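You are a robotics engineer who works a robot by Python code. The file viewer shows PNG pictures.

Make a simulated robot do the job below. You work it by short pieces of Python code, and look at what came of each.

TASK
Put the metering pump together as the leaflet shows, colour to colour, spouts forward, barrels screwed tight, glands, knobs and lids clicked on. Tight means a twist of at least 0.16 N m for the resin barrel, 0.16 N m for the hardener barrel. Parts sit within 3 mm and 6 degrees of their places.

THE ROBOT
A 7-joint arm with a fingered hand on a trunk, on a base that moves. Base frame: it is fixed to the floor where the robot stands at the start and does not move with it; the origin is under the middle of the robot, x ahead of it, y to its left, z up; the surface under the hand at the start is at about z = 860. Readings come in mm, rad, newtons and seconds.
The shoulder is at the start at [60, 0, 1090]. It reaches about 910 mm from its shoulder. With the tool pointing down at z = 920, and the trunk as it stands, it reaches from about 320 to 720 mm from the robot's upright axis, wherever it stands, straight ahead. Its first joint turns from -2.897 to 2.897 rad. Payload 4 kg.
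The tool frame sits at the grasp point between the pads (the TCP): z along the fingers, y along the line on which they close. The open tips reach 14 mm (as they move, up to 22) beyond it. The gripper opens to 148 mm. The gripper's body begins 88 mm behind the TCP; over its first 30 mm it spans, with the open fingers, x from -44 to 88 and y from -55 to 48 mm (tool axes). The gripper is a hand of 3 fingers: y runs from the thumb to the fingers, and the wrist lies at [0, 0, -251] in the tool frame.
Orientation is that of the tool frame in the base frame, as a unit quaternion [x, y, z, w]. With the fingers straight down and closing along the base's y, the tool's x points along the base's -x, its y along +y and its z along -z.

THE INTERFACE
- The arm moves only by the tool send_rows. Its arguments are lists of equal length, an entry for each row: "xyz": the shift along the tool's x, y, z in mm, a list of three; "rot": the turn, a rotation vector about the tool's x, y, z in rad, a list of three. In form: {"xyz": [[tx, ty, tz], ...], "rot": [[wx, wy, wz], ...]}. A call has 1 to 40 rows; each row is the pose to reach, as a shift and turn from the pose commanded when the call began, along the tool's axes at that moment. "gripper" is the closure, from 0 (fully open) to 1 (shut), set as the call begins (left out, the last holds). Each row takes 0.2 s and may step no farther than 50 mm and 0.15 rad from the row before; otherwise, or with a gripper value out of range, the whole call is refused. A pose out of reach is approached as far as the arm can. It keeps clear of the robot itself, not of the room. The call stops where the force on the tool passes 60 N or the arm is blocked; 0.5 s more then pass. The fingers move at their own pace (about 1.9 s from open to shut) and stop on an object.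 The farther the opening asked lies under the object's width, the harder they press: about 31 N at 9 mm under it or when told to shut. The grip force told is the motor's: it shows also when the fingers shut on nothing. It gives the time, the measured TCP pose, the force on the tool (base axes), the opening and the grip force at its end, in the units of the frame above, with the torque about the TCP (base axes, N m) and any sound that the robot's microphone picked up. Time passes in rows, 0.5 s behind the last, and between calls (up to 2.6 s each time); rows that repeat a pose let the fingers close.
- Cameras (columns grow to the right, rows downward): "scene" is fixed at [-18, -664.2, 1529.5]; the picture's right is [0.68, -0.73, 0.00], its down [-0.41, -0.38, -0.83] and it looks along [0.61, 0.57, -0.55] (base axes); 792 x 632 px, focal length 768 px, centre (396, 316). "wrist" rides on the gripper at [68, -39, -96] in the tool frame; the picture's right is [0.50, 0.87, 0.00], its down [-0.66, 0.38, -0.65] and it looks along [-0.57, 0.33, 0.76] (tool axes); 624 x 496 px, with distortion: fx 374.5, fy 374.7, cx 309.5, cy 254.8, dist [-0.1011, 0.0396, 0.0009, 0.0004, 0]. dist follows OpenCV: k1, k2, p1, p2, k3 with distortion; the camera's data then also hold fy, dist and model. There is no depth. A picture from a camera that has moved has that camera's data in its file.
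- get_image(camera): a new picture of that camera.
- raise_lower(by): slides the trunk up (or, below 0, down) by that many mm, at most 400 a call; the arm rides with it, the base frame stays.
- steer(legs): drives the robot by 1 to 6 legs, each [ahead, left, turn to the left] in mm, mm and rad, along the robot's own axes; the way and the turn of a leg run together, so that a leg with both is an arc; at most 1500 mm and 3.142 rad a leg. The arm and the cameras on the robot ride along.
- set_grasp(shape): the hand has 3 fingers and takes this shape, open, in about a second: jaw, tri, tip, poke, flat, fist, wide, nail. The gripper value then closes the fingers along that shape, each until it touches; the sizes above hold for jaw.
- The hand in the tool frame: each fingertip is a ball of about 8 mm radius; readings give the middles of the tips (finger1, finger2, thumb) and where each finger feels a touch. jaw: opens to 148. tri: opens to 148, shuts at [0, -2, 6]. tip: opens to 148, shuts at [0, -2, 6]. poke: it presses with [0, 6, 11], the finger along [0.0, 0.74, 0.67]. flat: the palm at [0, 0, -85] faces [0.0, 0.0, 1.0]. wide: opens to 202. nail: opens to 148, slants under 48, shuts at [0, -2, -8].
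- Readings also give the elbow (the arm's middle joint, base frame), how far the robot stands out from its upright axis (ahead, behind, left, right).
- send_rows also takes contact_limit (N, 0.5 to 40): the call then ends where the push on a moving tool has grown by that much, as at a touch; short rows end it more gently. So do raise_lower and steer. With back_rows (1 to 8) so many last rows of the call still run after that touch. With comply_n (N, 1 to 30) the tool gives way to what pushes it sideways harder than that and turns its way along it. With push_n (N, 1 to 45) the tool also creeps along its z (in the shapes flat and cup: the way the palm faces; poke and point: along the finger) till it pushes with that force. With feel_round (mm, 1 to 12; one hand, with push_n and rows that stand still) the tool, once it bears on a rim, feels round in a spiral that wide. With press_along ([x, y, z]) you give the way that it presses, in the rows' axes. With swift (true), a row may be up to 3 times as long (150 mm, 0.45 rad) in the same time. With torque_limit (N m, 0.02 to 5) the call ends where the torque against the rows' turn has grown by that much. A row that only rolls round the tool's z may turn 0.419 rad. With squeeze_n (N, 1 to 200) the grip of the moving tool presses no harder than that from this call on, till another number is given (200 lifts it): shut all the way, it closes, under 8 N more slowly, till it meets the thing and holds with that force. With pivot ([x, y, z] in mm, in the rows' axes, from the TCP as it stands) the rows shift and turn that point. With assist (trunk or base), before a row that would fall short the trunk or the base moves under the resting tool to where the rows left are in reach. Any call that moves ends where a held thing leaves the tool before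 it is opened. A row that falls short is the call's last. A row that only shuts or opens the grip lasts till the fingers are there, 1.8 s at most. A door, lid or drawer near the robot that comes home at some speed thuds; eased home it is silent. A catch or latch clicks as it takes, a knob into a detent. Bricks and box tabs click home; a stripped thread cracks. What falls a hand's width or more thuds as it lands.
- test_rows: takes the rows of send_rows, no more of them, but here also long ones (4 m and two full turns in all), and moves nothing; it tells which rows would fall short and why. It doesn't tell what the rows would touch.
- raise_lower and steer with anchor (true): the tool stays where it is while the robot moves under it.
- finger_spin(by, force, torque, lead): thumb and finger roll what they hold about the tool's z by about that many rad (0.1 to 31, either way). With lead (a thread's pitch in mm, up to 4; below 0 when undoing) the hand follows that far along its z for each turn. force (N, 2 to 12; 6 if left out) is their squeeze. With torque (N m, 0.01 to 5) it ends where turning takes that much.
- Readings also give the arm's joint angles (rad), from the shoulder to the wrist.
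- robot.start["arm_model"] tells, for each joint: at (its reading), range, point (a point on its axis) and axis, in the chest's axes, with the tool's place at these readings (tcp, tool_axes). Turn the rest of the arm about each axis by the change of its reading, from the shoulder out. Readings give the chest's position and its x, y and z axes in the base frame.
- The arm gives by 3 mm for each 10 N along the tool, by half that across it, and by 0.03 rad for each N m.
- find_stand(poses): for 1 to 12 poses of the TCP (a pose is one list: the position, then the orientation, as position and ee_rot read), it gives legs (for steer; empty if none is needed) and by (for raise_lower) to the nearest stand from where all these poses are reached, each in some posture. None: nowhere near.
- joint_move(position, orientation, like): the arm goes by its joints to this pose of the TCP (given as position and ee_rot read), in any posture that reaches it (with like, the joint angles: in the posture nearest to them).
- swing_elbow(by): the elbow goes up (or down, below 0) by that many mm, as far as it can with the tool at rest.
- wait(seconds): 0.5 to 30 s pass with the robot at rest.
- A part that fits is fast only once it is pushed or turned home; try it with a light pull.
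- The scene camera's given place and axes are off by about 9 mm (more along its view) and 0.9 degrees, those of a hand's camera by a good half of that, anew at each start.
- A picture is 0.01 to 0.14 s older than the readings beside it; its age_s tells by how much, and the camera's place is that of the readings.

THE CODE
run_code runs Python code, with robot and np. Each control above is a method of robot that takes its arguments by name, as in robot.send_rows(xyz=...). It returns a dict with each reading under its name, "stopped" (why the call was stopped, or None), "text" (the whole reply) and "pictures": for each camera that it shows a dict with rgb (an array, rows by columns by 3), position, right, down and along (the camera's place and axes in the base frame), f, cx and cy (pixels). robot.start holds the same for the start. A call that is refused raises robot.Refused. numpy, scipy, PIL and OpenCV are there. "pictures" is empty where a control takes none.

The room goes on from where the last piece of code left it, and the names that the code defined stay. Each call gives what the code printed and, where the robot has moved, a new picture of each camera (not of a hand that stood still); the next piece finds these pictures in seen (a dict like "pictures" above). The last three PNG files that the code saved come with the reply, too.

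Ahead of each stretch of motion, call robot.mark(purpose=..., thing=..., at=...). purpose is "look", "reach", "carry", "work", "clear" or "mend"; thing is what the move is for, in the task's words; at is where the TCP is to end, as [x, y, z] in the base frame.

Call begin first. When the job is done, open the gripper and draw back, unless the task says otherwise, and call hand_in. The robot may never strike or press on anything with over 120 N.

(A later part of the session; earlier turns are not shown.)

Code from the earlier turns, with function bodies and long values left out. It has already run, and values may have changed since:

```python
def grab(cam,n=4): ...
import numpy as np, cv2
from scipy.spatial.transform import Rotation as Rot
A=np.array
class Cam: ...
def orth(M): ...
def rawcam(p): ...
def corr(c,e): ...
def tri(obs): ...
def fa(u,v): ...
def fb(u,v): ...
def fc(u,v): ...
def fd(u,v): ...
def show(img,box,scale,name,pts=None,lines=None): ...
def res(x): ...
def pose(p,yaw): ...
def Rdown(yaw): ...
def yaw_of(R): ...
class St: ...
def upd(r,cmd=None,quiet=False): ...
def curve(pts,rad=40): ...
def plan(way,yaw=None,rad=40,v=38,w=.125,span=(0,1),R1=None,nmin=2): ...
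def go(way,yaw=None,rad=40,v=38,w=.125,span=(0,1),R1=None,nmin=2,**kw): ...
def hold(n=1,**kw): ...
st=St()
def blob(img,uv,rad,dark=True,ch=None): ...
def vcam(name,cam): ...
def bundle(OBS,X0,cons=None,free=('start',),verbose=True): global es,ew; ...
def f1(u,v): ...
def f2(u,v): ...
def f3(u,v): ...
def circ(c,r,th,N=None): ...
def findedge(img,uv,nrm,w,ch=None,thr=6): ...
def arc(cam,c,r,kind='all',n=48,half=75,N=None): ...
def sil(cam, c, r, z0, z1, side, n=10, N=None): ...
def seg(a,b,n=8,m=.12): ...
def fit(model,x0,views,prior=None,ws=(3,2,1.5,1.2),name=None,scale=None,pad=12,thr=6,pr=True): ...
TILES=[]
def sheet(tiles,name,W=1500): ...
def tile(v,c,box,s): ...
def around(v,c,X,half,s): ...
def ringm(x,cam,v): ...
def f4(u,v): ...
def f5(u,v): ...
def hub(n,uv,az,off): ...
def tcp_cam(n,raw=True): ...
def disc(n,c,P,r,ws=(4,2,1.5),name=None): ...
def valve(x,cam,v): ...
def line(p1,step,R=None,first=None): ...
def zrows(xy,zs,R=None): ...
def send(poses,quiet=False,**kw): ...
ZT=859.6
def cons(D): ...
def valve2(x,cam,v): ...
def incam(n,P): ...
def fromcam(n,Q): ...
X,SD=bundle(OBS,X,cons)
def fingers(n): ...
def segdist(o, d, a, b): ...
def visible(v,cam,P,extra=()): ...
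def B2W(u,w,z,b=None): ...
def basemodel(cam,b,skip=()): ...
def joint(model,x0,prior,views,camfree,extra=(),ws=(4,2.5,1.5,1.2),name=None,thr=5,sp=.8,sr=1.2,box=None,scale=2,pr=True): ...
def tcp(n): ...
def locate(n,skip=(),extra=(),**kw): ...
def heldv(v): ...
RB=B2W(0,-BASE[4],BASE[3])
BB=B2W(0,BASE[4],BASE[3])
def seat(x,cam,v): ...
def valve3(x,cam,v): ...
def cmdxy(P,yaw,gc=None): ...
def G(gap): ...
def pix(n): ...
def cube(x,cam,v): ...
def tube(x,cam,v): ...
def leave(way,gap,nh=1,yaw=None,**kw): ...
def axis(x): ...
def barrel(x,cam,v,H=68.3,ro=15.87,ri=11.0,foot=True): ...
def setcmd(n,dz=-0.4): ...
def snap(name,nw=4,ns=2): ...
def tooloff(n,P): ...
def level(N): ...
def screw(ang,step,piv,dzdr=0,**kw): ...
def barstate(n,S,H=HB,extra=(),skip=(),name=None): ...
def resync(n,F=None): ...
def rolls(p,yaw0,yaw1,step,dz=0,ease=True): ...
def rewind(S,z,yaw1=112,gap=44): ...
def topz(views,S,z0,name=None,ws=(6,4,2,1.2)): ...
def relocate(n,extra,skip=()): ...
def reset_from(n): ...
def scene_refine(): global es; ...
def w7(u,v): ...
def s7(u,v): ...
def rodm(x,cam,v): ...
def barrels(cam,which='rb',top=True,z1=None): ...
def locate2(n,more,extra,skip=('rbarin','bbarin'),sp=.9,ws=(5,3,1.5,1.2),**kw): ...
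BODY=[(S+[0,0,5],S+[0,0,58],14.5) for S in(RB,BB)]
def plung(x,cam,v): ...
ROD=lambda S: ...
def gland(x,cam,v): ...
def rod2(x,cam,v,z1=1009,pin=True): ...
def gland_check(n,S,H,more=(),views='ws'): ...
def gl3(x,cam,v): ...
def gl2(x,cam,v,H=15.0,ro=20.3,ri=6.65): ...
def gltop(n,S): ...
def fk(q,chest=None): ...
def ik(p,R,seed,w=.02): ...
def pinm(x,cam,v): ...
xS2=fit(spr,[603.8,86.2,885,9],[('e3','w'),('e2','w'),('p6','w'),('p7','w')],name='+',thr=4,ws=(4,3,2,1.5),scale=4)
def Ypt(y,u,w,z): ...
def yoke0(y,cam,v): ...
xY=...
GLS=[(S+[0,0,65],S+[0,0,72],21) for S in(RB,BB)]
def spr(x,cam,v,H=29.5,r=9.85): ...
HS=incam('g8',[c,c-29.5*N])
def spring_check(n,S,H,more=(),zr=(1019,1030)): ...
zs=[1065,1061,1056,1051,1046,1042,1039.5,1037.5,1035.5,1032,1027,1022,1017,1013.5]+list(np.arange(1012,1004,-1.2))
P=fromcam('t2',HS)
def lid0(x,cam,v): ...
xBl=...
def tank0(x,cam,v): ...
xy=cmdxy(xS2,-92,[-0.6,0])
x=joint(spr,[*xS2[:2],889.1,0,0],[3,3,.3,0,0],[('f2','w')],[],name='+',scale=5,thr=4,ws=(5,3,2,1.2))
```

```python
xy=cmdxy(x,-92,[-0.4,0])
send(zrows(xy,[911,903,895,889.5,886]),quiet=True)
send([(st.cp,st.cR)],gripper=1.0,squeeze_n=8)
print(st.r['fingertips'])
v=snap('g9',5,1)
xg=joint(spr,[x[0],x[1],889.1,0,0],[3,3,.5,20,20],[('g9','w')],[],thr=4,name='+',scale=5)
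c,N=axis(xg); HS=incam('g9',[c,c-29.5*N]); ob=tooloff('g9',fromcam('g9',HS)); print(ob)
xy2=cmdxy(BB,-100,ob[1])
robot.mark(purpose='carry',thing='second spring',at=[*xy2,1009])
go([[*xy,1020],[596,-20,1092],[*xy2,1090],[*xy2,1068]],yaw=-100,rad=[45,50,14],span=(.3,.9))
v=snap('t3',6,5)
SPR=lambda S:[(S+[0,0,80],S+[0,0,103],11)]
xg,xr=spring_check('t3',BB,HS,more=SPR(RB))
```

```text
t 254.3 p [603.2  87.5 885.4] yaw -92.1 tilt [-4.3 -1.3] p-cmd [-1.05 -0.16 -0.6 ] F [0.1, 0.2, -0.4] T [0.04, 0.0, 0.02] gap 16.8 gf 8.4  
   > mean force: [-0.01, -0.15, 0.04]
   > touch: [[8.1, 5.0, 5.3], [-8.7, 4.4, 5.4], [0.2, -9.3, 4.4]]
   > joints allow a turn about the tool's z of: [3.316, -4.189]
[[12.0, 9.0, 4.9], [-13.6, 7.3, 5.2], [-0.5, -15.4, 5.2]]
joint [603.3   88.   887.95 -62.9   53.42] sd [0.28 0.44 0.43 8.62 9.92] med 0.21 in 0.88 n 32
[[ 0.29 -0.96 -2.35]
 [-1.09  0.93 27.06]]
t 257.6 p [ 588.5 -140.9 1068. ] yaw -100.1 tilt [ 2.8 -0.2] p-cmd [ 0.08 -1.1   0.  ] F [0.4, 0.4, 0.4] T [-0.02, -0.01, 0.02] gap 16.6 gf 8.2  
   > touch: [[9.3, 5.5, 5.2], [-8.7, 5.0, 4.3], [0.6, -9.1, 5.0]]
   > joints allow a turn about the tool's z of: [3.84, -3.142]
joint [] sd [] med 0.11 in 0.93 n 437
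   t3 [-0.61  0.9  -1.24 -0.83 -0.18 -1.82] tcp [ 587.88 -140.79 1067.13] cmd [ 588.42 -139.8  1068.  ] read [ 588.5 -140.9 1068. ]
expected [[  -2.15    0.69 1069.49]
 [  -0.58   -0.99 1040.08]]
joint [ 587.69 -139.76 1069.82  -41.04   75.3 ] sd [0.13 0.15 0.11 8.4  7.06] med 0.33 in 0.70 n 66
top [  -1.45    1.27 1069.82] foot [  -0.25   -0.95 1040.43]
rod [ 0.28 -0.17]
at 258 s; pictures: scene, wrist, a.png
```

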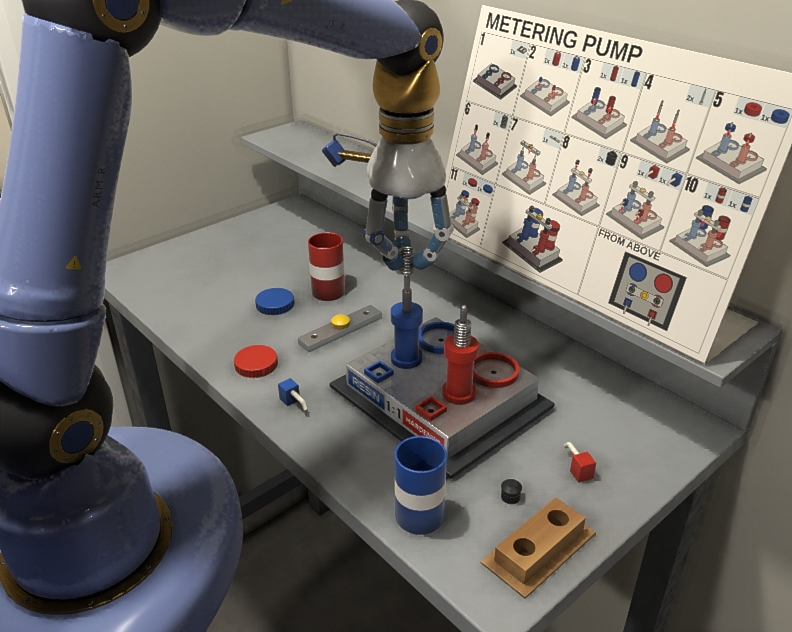

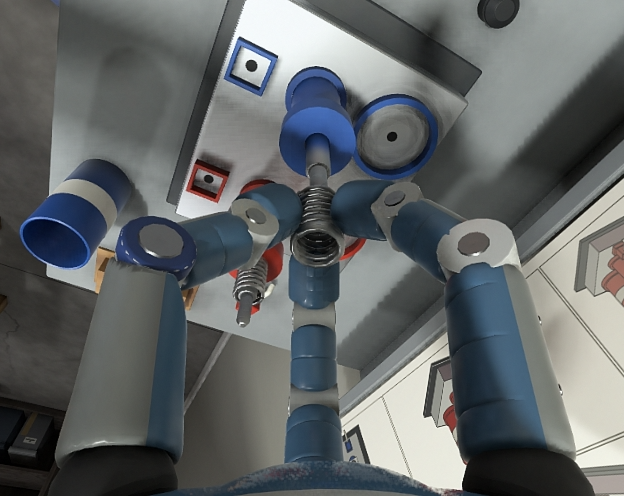

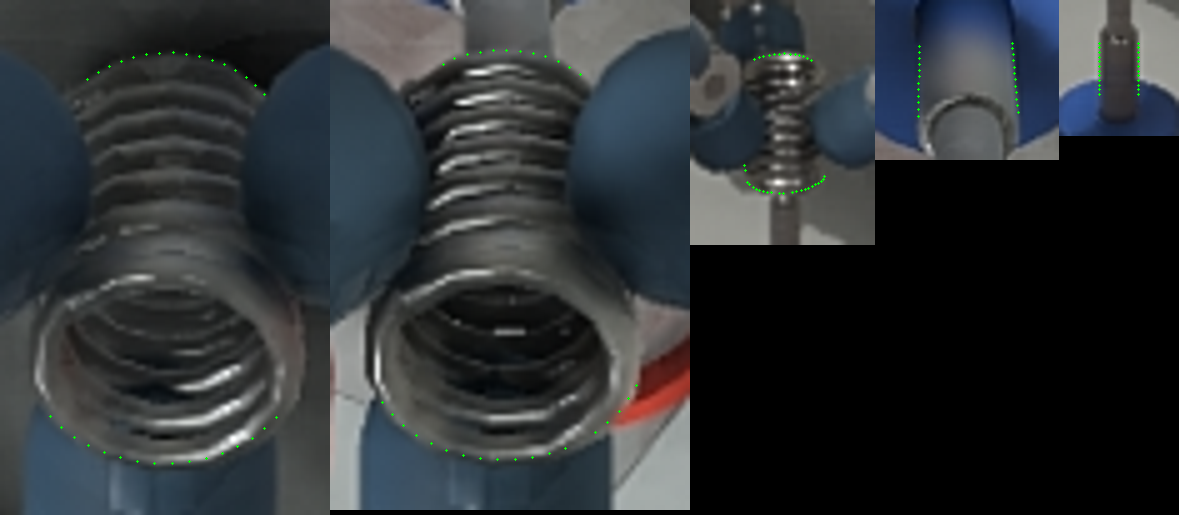

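```python
resync('t3'); xy=st.cp[:2]+[1.65,-0.1]
zs=[1066,1062,1056,1051,1046,1042,1039.5,1037.5,1035.5,1032,1027,1022,1017,1014]+list(np.arange(1012.5,1004,-1.2))
r=send(zrows(xy,zs),contact_limit=2.5); print(st.cp)
v=snap('t4',4,2)
P=fromcam('t4',HS); locate2('t4',lambda c:barrels(c,top=False,z1=960),BODY+ROD(RB)+ROD(BB)+GLS+SPR(RB)+[(*P,11)]); print(fromcam('t4',HS))
xY=joint(yoke0,xY,[3,3,2,2,1,1,0.5,.5,.5,2],[('f1','w'),('p6','w'),('p9','w'),('p12','w'),('p8','w'),('p7','w')],[],ws=(4,3,2,1.2),scale=3)
sheet([tile('t4','w',(250,130,380,330),3),around('t4','s',BB+[0,0,100],40,7),tile('f1','w',(240,0,580,200),3),around('p12','w',[624,21,872],50,5),around('start','s',[624,21,872],45,6)],'a.png',1560)
```

```text
resync by [-0.54 -0.99 -0.47]
t 262.1 p [ 590.5 -139.7 1010.6] yaw -100.3 tilt [ 2.8 -0.3] p-cmd [0. 0. 0.] F [1.2, 0.0, 1.1] T [0.02, 0.02, -0.01] gap 16.2 gf 8.1 STOP: stopped in row 20: the force on the tool changed by as much as was asked; the commanded pose now lies on the row's line, as far along as the tool got
   > touch: [[8.3, 6.5, 5.9], [-9.0, 5.0, 5.0], [0.4, -8.5, 5.0]]
   > joints allow a turn about the tool's z of: [3.84, -3.316]
   > stopped in row 20: the force on the tool changed by as much as was asked; the commanded pose now lies on the row's line, as far along as the tool got
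[ 589.53 -140.89 1010.6 ]
joint [] sd [] med 0.12 in 0.93 n 350
   t4 [-0.15 -0.71  0.56  0.34 -0.94 -0.33] tcp [ 590.05 -140.55 1009.95] cmd [ 589.53 -140.89 1010.6 ] read [ 590.5 -139.7 1010.6]
[[ 589.16 -140.1  1012.3 ]
 [ 590.83 -141.77  982.89]]
joint [623.87  20.06  -7.95 869.31  67.73  13.93  47.91   5.06  13.88 877.7 ] sd [0.02 0.02 0.03 0.03 0.06 0.02 0.03 0.02 0.02 0.04] med 0.20 in 0.88 n 450
at 262 s; pictures: scene, wrist, a.png
```

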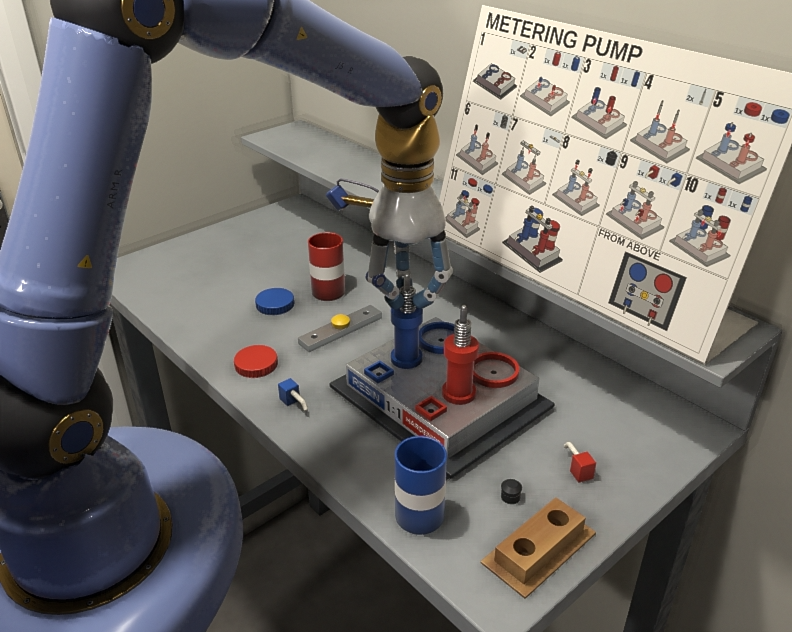

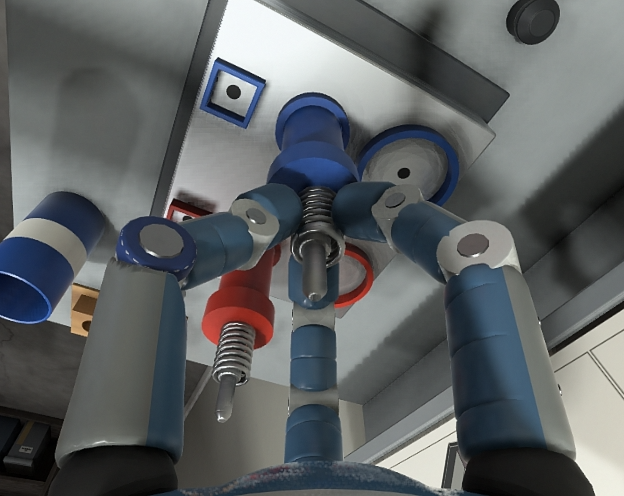

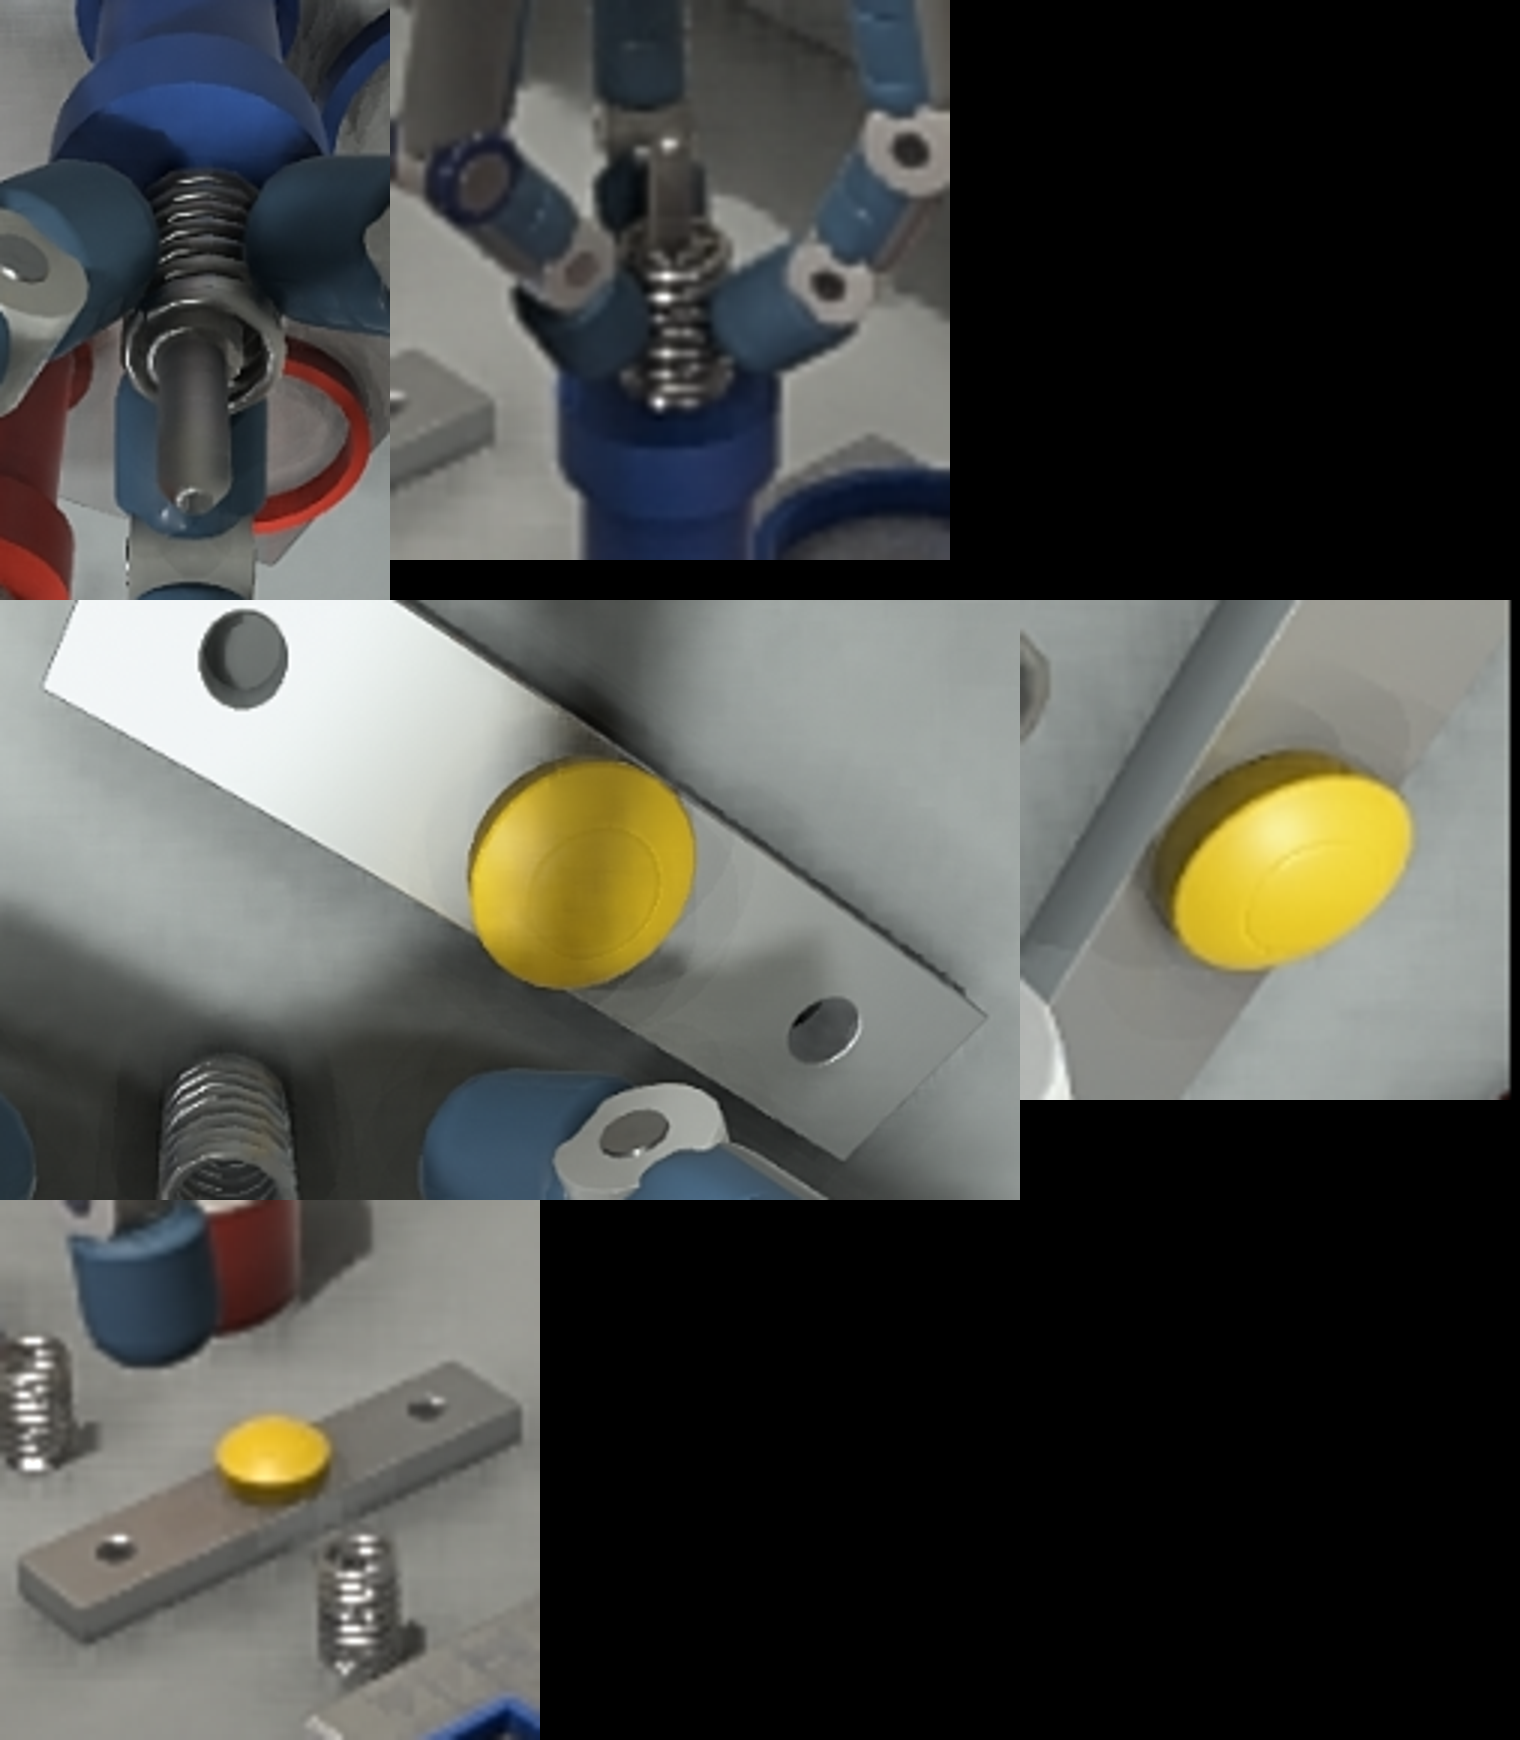

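```python
resync('t4',[0,0,1])
robot.mark(purpose='clear',thing='second spring',at=[*BB[:2],1060])
send([(st.cp,st.cR)],gripper=G(39),quiet=True)
xy=cmdxy(xY,-8,[-0.5,-0.2])
robot.mark(purpose='reach',thing='yoke',at=[*xy,885])
go([[*BB[:2],1086],[*xy,1030],[*xy,915]],yaw=-8,rad=[34,60],span=(.18,.9))
v=snap('h1',6,2)
x=joint(yoke0,xY,[3,3,2,1.5,0,0,0,0,0,1],[('h1','w')],[],[([*xY[:2],872],[*xY[:2],876],13)],ws=(6,4,2,1.2),scale=3,name='+',thr=4); print(x-xY)
TILES.append(around('h1','s',BB+[0,0,100],40,6)); sheet(TILES,'a.png')
```

```text
resync by [ 0.52  0.34 -0.55]
t 268.0 p [623.9  19.1 915.6] yaw -8.1 tilt [-3.8  2.3] p-cmd [ 0.5  -1.23  0.6 ] F [0.1, 0.2, -0.1] T [-0.02, 0.02, 0.02] gap 39.5 gf 0.0  
   > joints allow a turn about the tool's z of: [4.887, -2.618]
joint [625.16  19.9   -7.77 868.89 877.14] sd [0.05 0.04 0.04 0.11 0.13] med 0.24 in 0.76 n 123
[ 1.29 -0.17  0.17 -0.42  0.    0.    0.    0.    0.   -0.55]
at 268 s; pictures: scene, wrist, a.png
```

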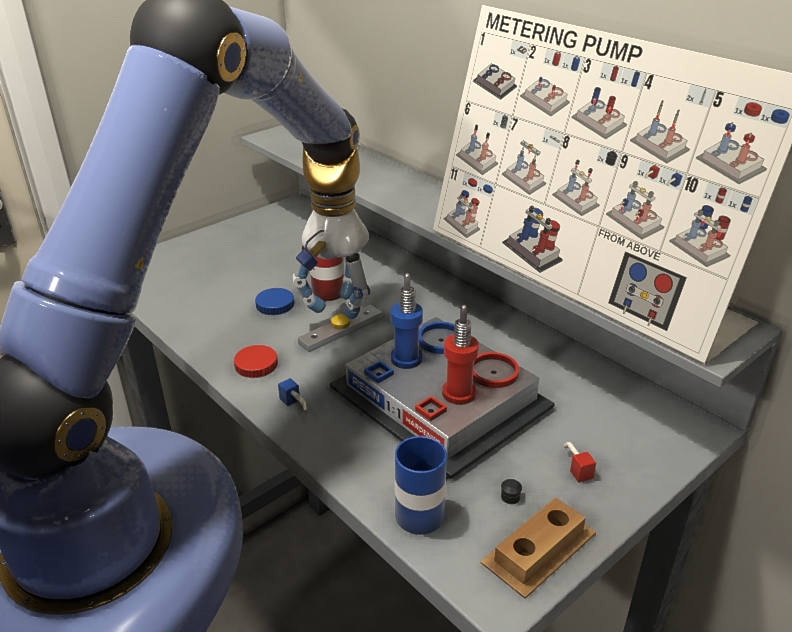

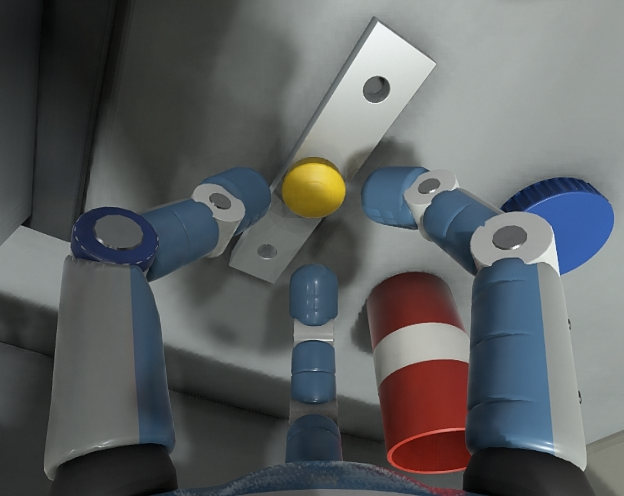

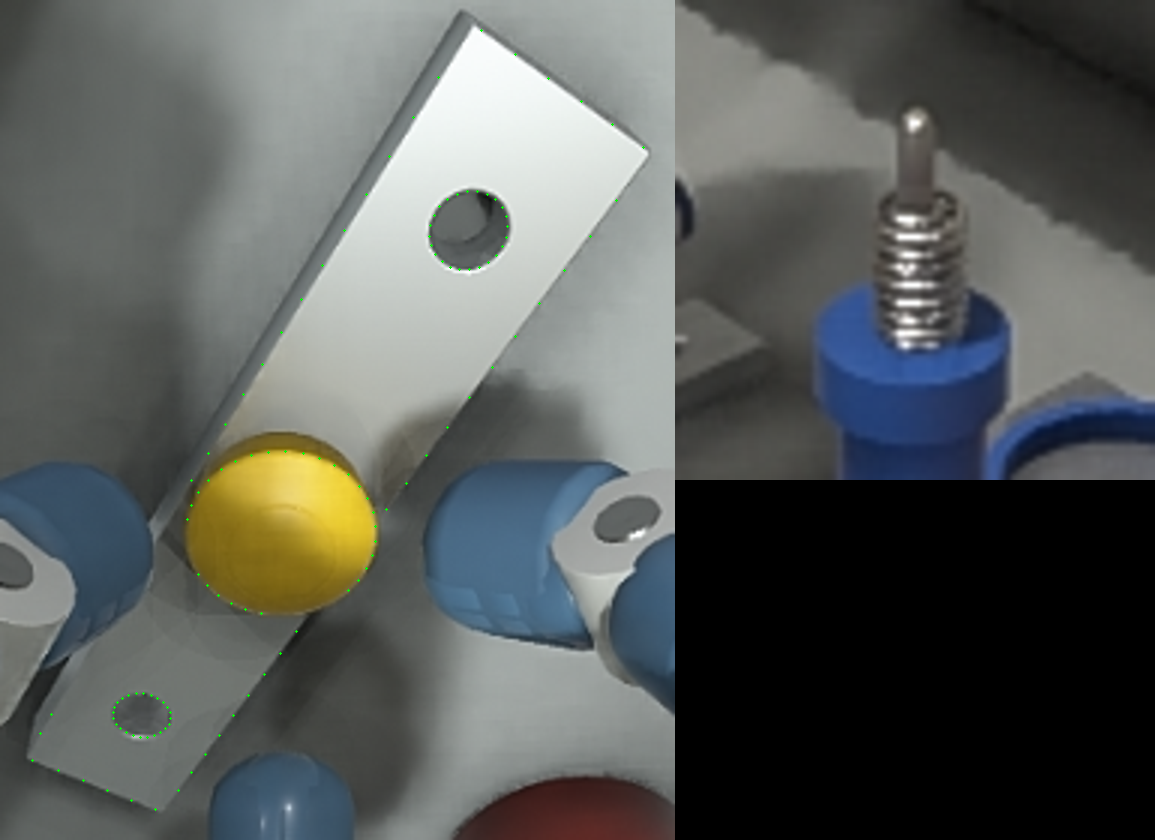

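```python
xy=cmdxy(x,-8,[-0.3,-0.2]); xYc=x.copy()
send(zrows(xy,[911,906,901,896,891,888,886.5,885.3,884.3]),contact_limit=2.5); print(st.cp)
send([(st.cp,st.cR)],gripper=1.0,squeeze_n=20)
print(st.r['fingertips'])
v=snap('g10',6,2)
def yk(y,cam,v,rh=5.05):
    """y: middle of the bar's top, azimuth (deg), tilt about the long axis and about the cross axis (mrad)"""
    R=Rot.from_euler('z',y[3],degrees=True).as_matrix()@Rot.from_rotvec([y[4]*1e-3,y[5]*1e-3,0]).as_matrix(); o=A(y[:3]); N=R[:,2]
    T=lambda u,w,z:o+R@A([u,w,z]); hl,hw=67.8,13.95
    q=[T(i*hl,j*hw,0) for i,j in((1,1),(1,-1),(-1,-1),(-1,1))]; L=[]
    for i in range(4):
        a,b=q[i],q[(i+1)%4]; n=(8,36)[i%2]; L.append(seg(a,b,n,.05)); out=(a+b)/2-o
        if (cam.p-(a+b)/2)@out/np.linalg.norm(out)>25: L.append(seg(a-10*N,b-10*N,n,.05))
    return L+[arc(cam,T(s*47.9,0,0),rh,n=30,N=N) for s in(1,-1)]+[arc(cam,T(0,0,8.35),13.9,n=48,N=N)]
def ykpts(y):
    R=Rot.from_euler('z',y[3],degrees=True).as_matrix()@Rot.from_rotvec([y[4]*1e-3,y[5]*1e-3,0]).as_matrix(); return A([y[:3]+R@A(p) for p in([0,0,0],[47.9,0,0],[-47.9,0,0],[0,0,10.])])
def ykfrom(P):
    ex=(P[1]-P[2])/95.8; N=(P[3]-P[0])/10; az=np.degrees(np.arctan2(ex[1],ex[0])); Rz=Rot.from_euler('z',az,degrees=True).as_matrix(); n=Rz.T@N
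    return A([*P[0],az,-n[1]*1e3,n[0]*1e3])
def BUT(y): P=ykpts(y); return [(P[0]+[0,0,3],P[0]+[0,0,4],12)]
y=A([x[0],x[1],869.2,x[2],0,0]); y=joint(yk,y,[3,3,1.5,3,20,20],[('g10','w')],[],BUT(y),ws=(6,4,2,1.2),scale=3,name='a.png',thr=4)
HY=incam('g10',ykpts(y)); print(tooloff('g10',ykpts(y)))
```

```text
t 270.4 p [624.7  20.5 886.2] yaw -8.3 tilt [-1.9  2.1] p-cmd [0. 0. 0.] F [0.0, -0.4, 1.0] T [0.0, 0.03, 0.04] gap 39.6 gf 0.0 STOP: stopped in row 9: the force on the tool changed by as much as was asked; the commanded pose now lies on the row's line, as far along as the tool got
   > touch: [[23.4, 11.8, 15.1], -, -]
   > joints allow a turn about the tool's z of: [4.887, -2.618]
   > stopped in row 9: the force on the tool changed by as much as was asked; the commanded pose now lies on the row's line, as far along as the tool got
[624.89  20.14 886.2 ]
t 271.7 p [624.6  20.4 886.1] yaw -8.3 tilt [-2.   0.1] p-cmd [-0.29  0.26 -0.1 ] F [-1.2, -0.1, 0.7] T [-0.01, 0.04, -0.02] gap 25.9 gf 19.7  
   > mean force: [-0.33, -0.07, 0.94]
   > touch: [[11.7, 6.6, 6.5], [-11.9, 6.4, 6.9], [-0.5, -13.8, 6.6]]
   > joints allow a turn about the tool's z of: [4.887, -2.618]
[[16.1, 8.8, 5.3], [-17.4, 10.0, 4.4], [0.0, -18.6, 4.6]]
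joint [625.84  19.75 868.61  -7.88 -46.67   0.31] sd [0.04 0.03 0.09 0.04 3.62 1.49] med 0.18 in 0.82 n 125
[[ -0.96  -0.23  17.2 ]
 [-48.86   0.1   17.3 ]
 [ 46.94  -0.55  17.1 ]
 [ -0.98   0.23   7.21]]
at 272 s; pictures: scene, wrist, a.png
```

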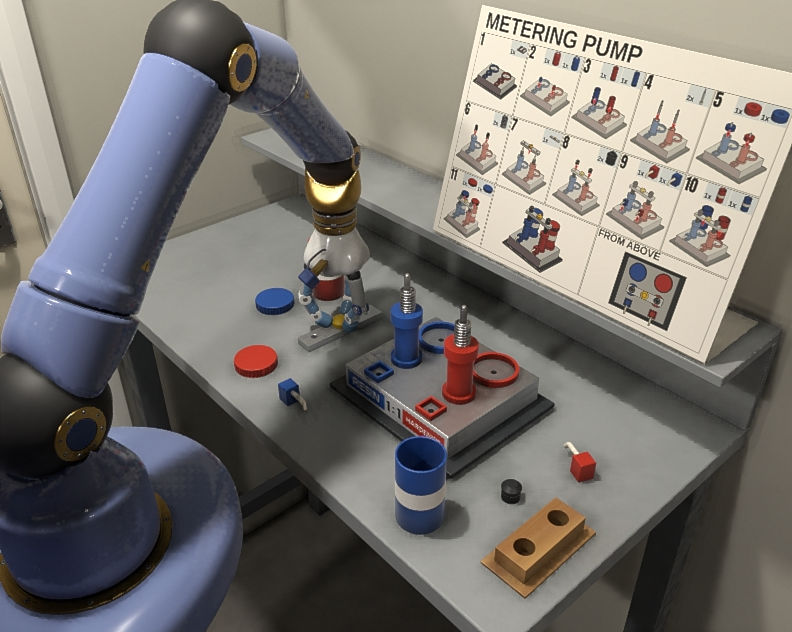

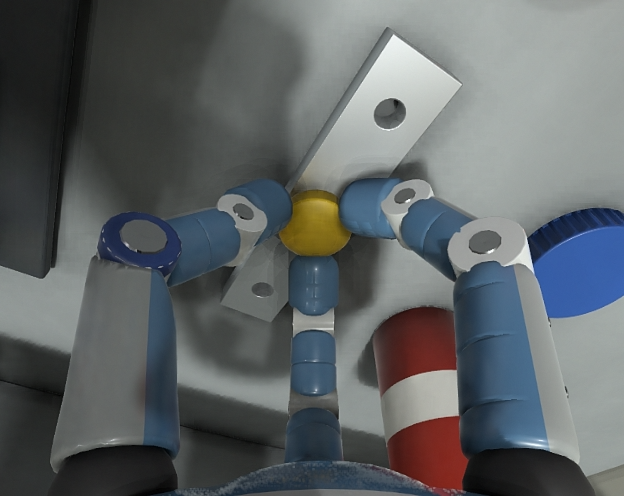

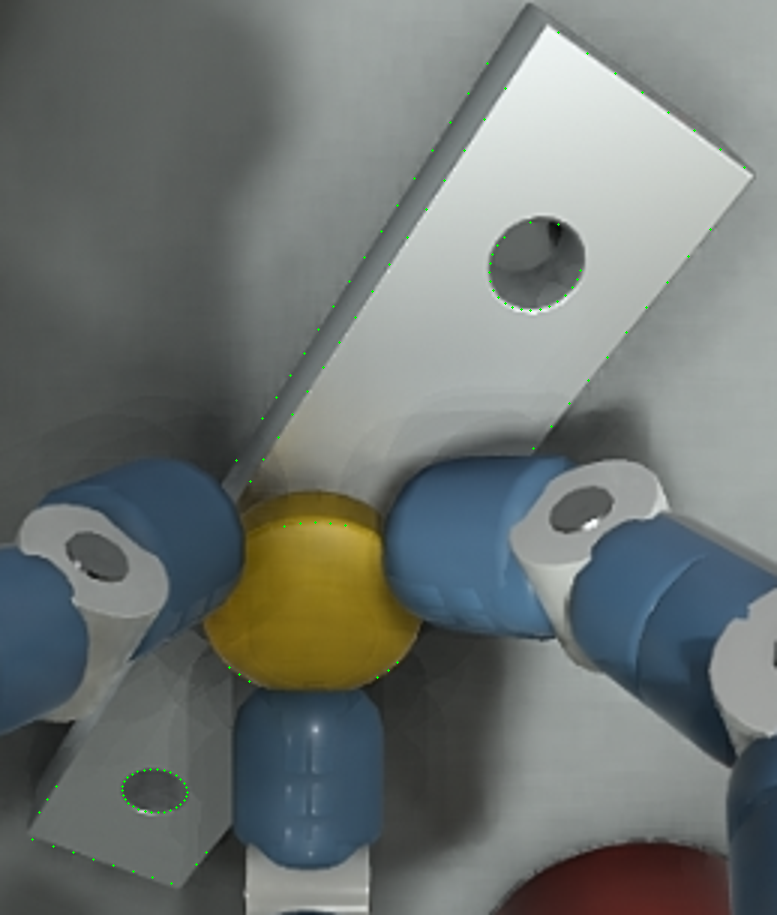

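```python
xy2=cmdxy((RB+BB)/2,-96,[-0.9,-0.2])
robot.mark(purpose='carry',thing='yoke',at=[*xy2,1039])
send(zrows(st.cp[:2],[890,898,910,922,930]))
print(st.r['fingertips'])
v=snap('g11',6,3)
y=ykfrom(fromcam('g11',HY)); print(y)
y=joint(yk,y,[3,3,2,3,40,40],[('g11','w')],[],BUT(y),ws=(6,4,2,1.2),scale=2,name='+',thr=4)
print(tooloff('g11',ykpts(y))); TILES.append(around('g11','s',y[:3],55,6)); sheet(TILES,'a.png')
```

```text
t 273.1 p [624.9  20.  931.1] yaw -8.3 tilt [-2.   0.1] p-cmd [ 0.01 -0.14  1.1 ] F [0.5, -0.3, -0.5] T [0.0, -0.01, 0.01] gap 23.8 gf 19.7  
   > touch: [[10.4, 7.7, 11.3], [-10.6, 7.6, 12.5], [-0.9, -12.2, 10.0]]
   > joints allow a turn about the tool's z of: [4.887, -2.618]
[[14.0, 7.5, 3.4], [-13.4, 7.3, 3.8], [0.0, -14.5, 3.1]]
[625.84  19.79 912.4   -7.78 -44.52   0.32]
Traceback (most recent call last):
  File "code86", line 7, in <module>
    y=joint(yk,y,[3,3,2,3,40,40],[('g11','w')],[],BUT(y),ws=(6,4,2,1.2),scale=2,name='+',thr=4)
ValueError: operands could not be broadcast together with shapes (196,2) (232,2)
at 273 s; pictures: scene, wrist
```

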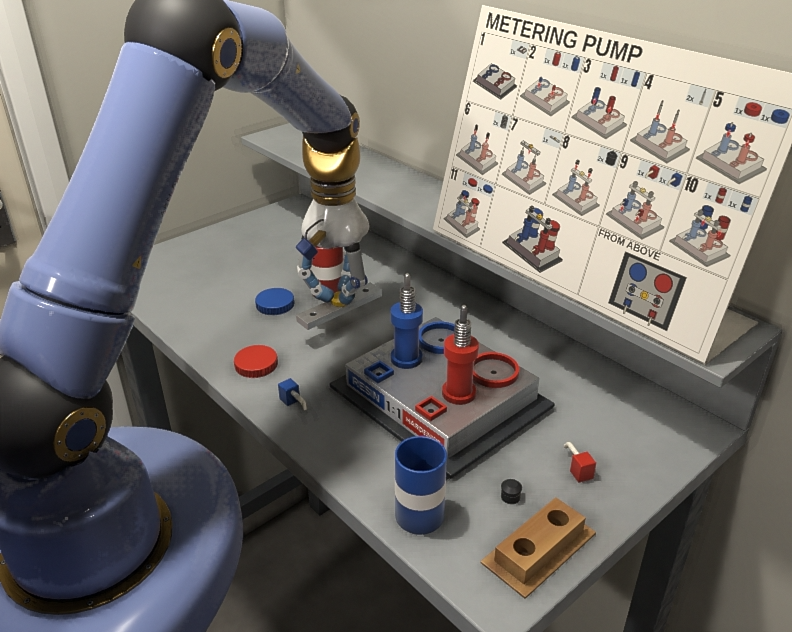

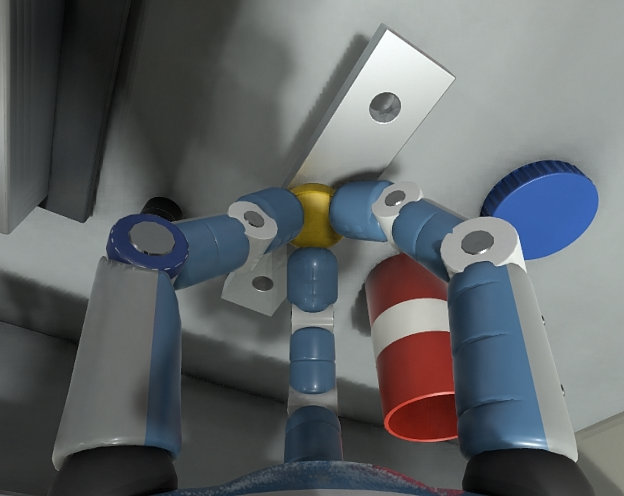

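```python
TILES.clear()
sheet([around('g10','s',[625,20,880],45,8),around('g11','s',[625,20,918],45,8),tile('g10','w',(240,150,400,310),4.5),tile('g11','w',(240,150,400,310),4.5)],'a.png')
print(st.r['text'])
```

```text
time_s: 273.1
position: [624.9, 20.0, 931.1]
ee_rot: [0.072, 0.997, -0.001, 0.0]
ft_force: [0.5, -0.3, -0.5]
torque: [0.0, -0.01, 0.01]
finger_gap: 23.8
finger_force: 19.7
shape: jaw
fingertips: [[14.0, 7.5, 3.4], [-13.4, 7.3, 3.8], [0.0, -14.5, 3.1]]
touch: [[10.4, 7.7, 11.3], [-10.6, 7.6, 12.5], [-0.9, -12.2, 10.0]]
joint angles: [-0.119, 0.595, 0.22, 1.641, -0.157, 0.923, -1.031]
elbow: [365.3, -82.2, 1348.1]
joints allow a turn about the tool's z of: [4.887, -2.618]
trunk travel left (down, up): [-525.0, 65.0]
robot x, y, heading: [91.3, -115.6, -0.002]
stands out: [595.0, 352.0, 320.0, 321.0]
chest position: [89.7, -115.6, 1090.1]
chest axes: [[1.0, -0.0001, -0.0001], [0.0001, 1.0, -0.0001], [0.0001, 0.0001, 1.0]]
at 273 s; pictures: a.png
```

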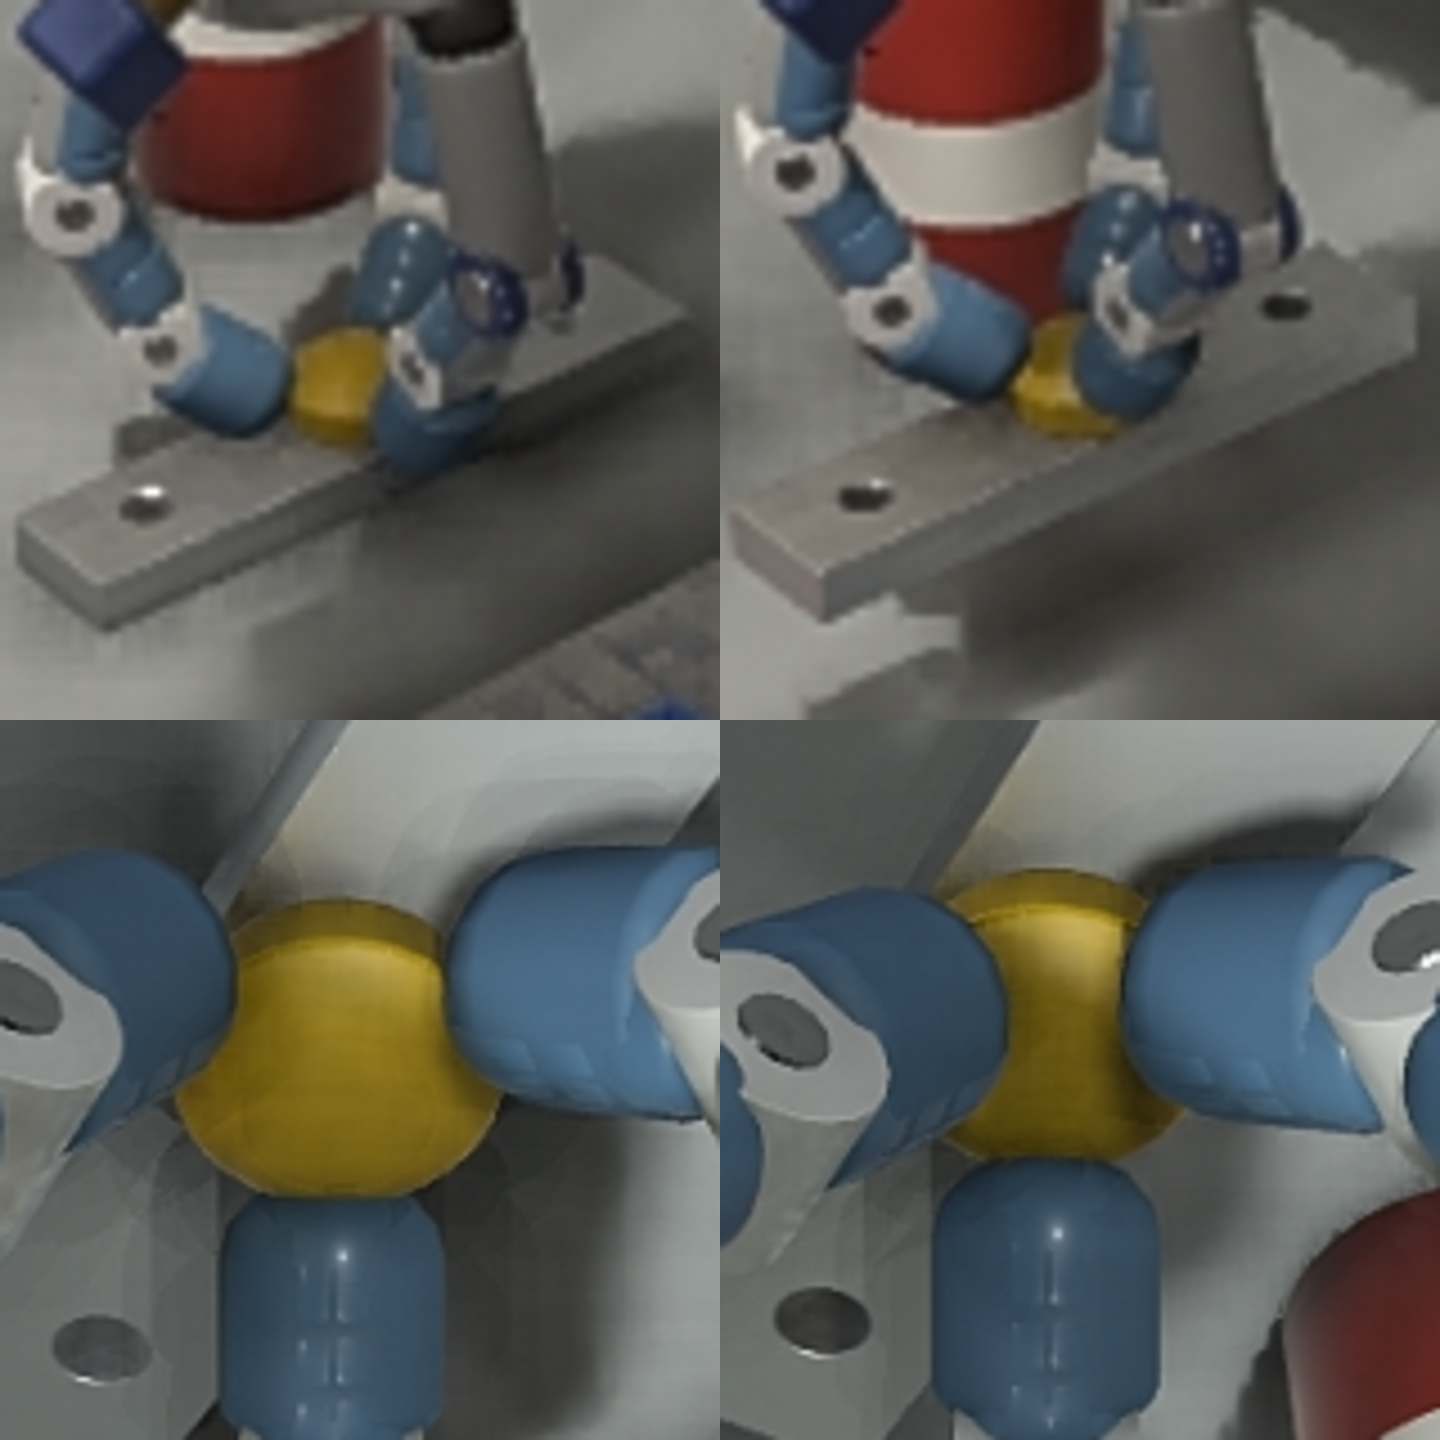

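```python
def yk(y,cam,v,rh=5.05):
    R=Rot.from_euler('z',y[3],degrees=True).as_matrix()@Rot.from_rotvec([y[4]*1e-3,y[5]*1e-3,0]).as_matrix(); o=A(y[:3]); N=R[:,2]
    T=lambda u,w,z:o+R@A([u,w,z]); hl,hw=67.8,13.95
    q=[T(i*hl,j*hw,0) for i,j in((1,1),(1,-1),(-1,-1),(-1,1))]; L=[]
    for i in range(4):
        a,b=q[i],q[(i+1)%4]; n=(8,36)[i%2]; L.append(seg(a,b,n,.05)); out=(a+b)/2-o
        if (cam.p-(a+b)/2)@out/np.linalg.norm(out)>12: L.append(seg(a-10*N,b-10*N,n,.05))
    return L+[arc(cam,T(s*47.9,0,0),rh,n=30,N=N) for s in(1,-1)]
y=ykfrom(fromcam('g11',HY)); y[2]-=5; y[4]=0
y=joint(yk,y,[3,3,4,3,40,40],[('g11','w'),('g11','s')],[],BUT(y),ws=(7,5,3,2,1.2),scale=2,name='+',thr=4)
print(tooloff('g11',ykpts(y))); HY=incam('g11',ykpts(y))
r=robot.wait(seconds=2); upd(r,(st.cp,st.cR)); print(r['fingertips'])
v=snap('g12',6,3)
y2=joint(yk,y,[3,3,4,3,40,40],[('g12','w'),('g12','s')],[],BUT(y),ws=(4,3,2,1.2),thr=4)
print(tooloff('g12',ykpts(y2))); sheet(TILES,'a.png')
```

```text
joint [625.85  19.19 908.    -7.35 -36.52  -7.76] sd [0.03 0.04 0.08 0.05 3.72 1.3 ] med 0.27 in 0.71 n 247
[[ -1.05  -0.82  21.6 ]
 [-48.94  -0.13  21.32]
 [ 46.85  -1.51  21.89]
 [ -0.98  -0.44  11.61]]
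t 275.1 p [625.   20.1 930.7] yaw -8.3 tilt [-2.   0.1] p-cmd [ 0.11 -0.04  0.7 ] F [0.6, -0.3, -1.1] T [-0.01, -0.02, 0.01] gap 23.8 gf 19.8  
   > mean force: [0.07, -0.02, -1.3]
   > touch: [[11.3, 6.4, 12.8], [-11.1, 7.0, 12.5], [-1.0, -12.0, 9.8]]
[[14.0, 7.5, 3.4], [-13.4, 7.3, 3.8], [0.0, -14.5, 3.1]]
joint [625.84  19.21 907.96  -7.34 -37.01  -7.92] sd [0.03 0.04 0.08 0.05 3.75 1.3 ] med 0.30 in 0.71 n 252
[[ -1.05  -0.81  21.64]
 [-48.94  -0.12  21.32]
 [ 46.84  -1.49  21.96]
 [ -0.98  -0.43  11.64]]
at 275 s; pictures: scene, wrist, a.png
```

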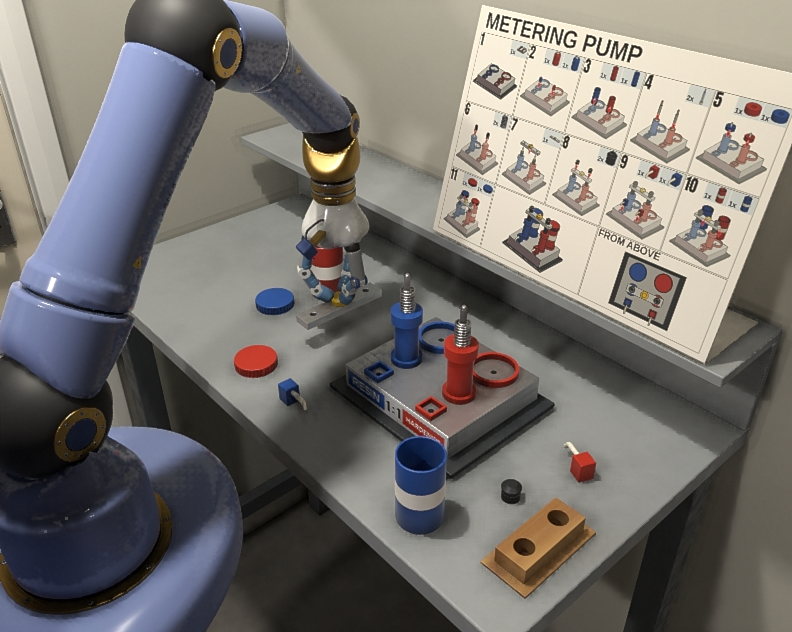

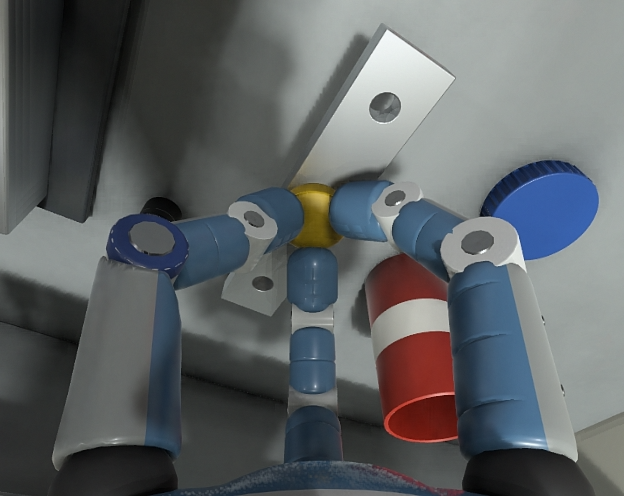

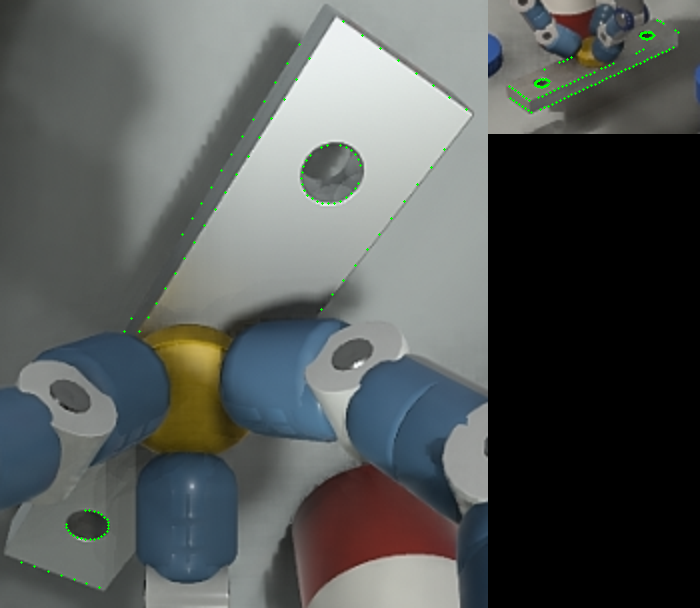

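```python
MID=(RB+BB)/2
xy2=cmdxy(MID,-96.7,[-1.05,-0.8])
go([[*st.cp[:2],1030],[605,-70,1096],[*xy2,1094],[*xy2,1074]],yaw=-96.7,rad=[60,50,14],v=26,w=.1,span=(.15,.88))
print(st.r['fingertips'])
v=snap('u1',8,6)
y=ykfrom(fromcam('u1',HY)); print(y)
def YB(y):
    P=ykpts(y); e=(P[1]-P[2])/95.8; return [(P[0]+e*60-[0,0,5],P[0]-e*60-[0,0,5],17)]
PUMP=BODY+ROD(RB)+ROD(BB)+GLS+SPR(RB)+SPR(BB)
def glands(cam): return [arc(cam,[S[0],S[1],983.15],20.3,n=72) for S in(RB,BB)]+[arc(cam,[S[0],S[1],968.15],20.3,'near',half=70) for S in(RB,BB)]
locate2('u1',lambda c:barrels(c,top=False,z1=960),PUMP+YB(y))
y=ykfrom(fromcam('u1',HY)); print(y)
y=joint(yk,y,[3,3,3,3,40,40],[('u1','w'),('u1','s')],[],BUT(y),ws=(5,3,2,1.2),scale=3,name='+',thr=4)
print(ykpts(y)[1:3]-[[*RB[:2],0],[*BB[:2],0]]); sheet(TILES,'a.png')
```

```text
t 280.4 p [ 585.7 -187.7 1074.5] yaw -96.5 tilt [0. 0.] p-cmd [0.67 0.04 0.5 ] F [0.0, 0.4, -1.2] T [0.0, -0.02, -0.05] gap 23.8 gf 20.2  
   > touch: [[11.2, 7.4, 12.9], [-11.8, 7.1, 12.3], [-1.5, -12.1, 9.7]]
   > joints allow a turn about the tool's z of: [4.014, -2.967]
[[14.0, 7.5, 3.4], [-13.4, 7.3, 3.8], [0.0, -14.5, 3.1]]
[ 584.12 -188.7  1052.    -95.79  -36.71   -6.38]
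joint [] sd [] med 0.12 in 0.90 n 261
   u1 [-0.28 -1.73 -0.09 -0.64 -0.63 -1.49] tcp [ 584.94 -188.19 1073.89] cmd [ 585.03 -187.74 1074.  ] read [ 585.7 -187.7 1074.5]
[ 584.   -189.18 1052.28  -95.75  -37.66   -7.65]
joint [ 583.75 -189.26 1051.91  -95.45  -20.33  -15.59] sd [0.03 0.04 0.08 0.04 3.83 1.4 ] med 0.33 in 0.60 n 250
[[   0.12   -0.59 1052.65]
 [  -0.86   -0.55 1051.16]]
at 280 s; pictures: scene, wrist, a.png
```

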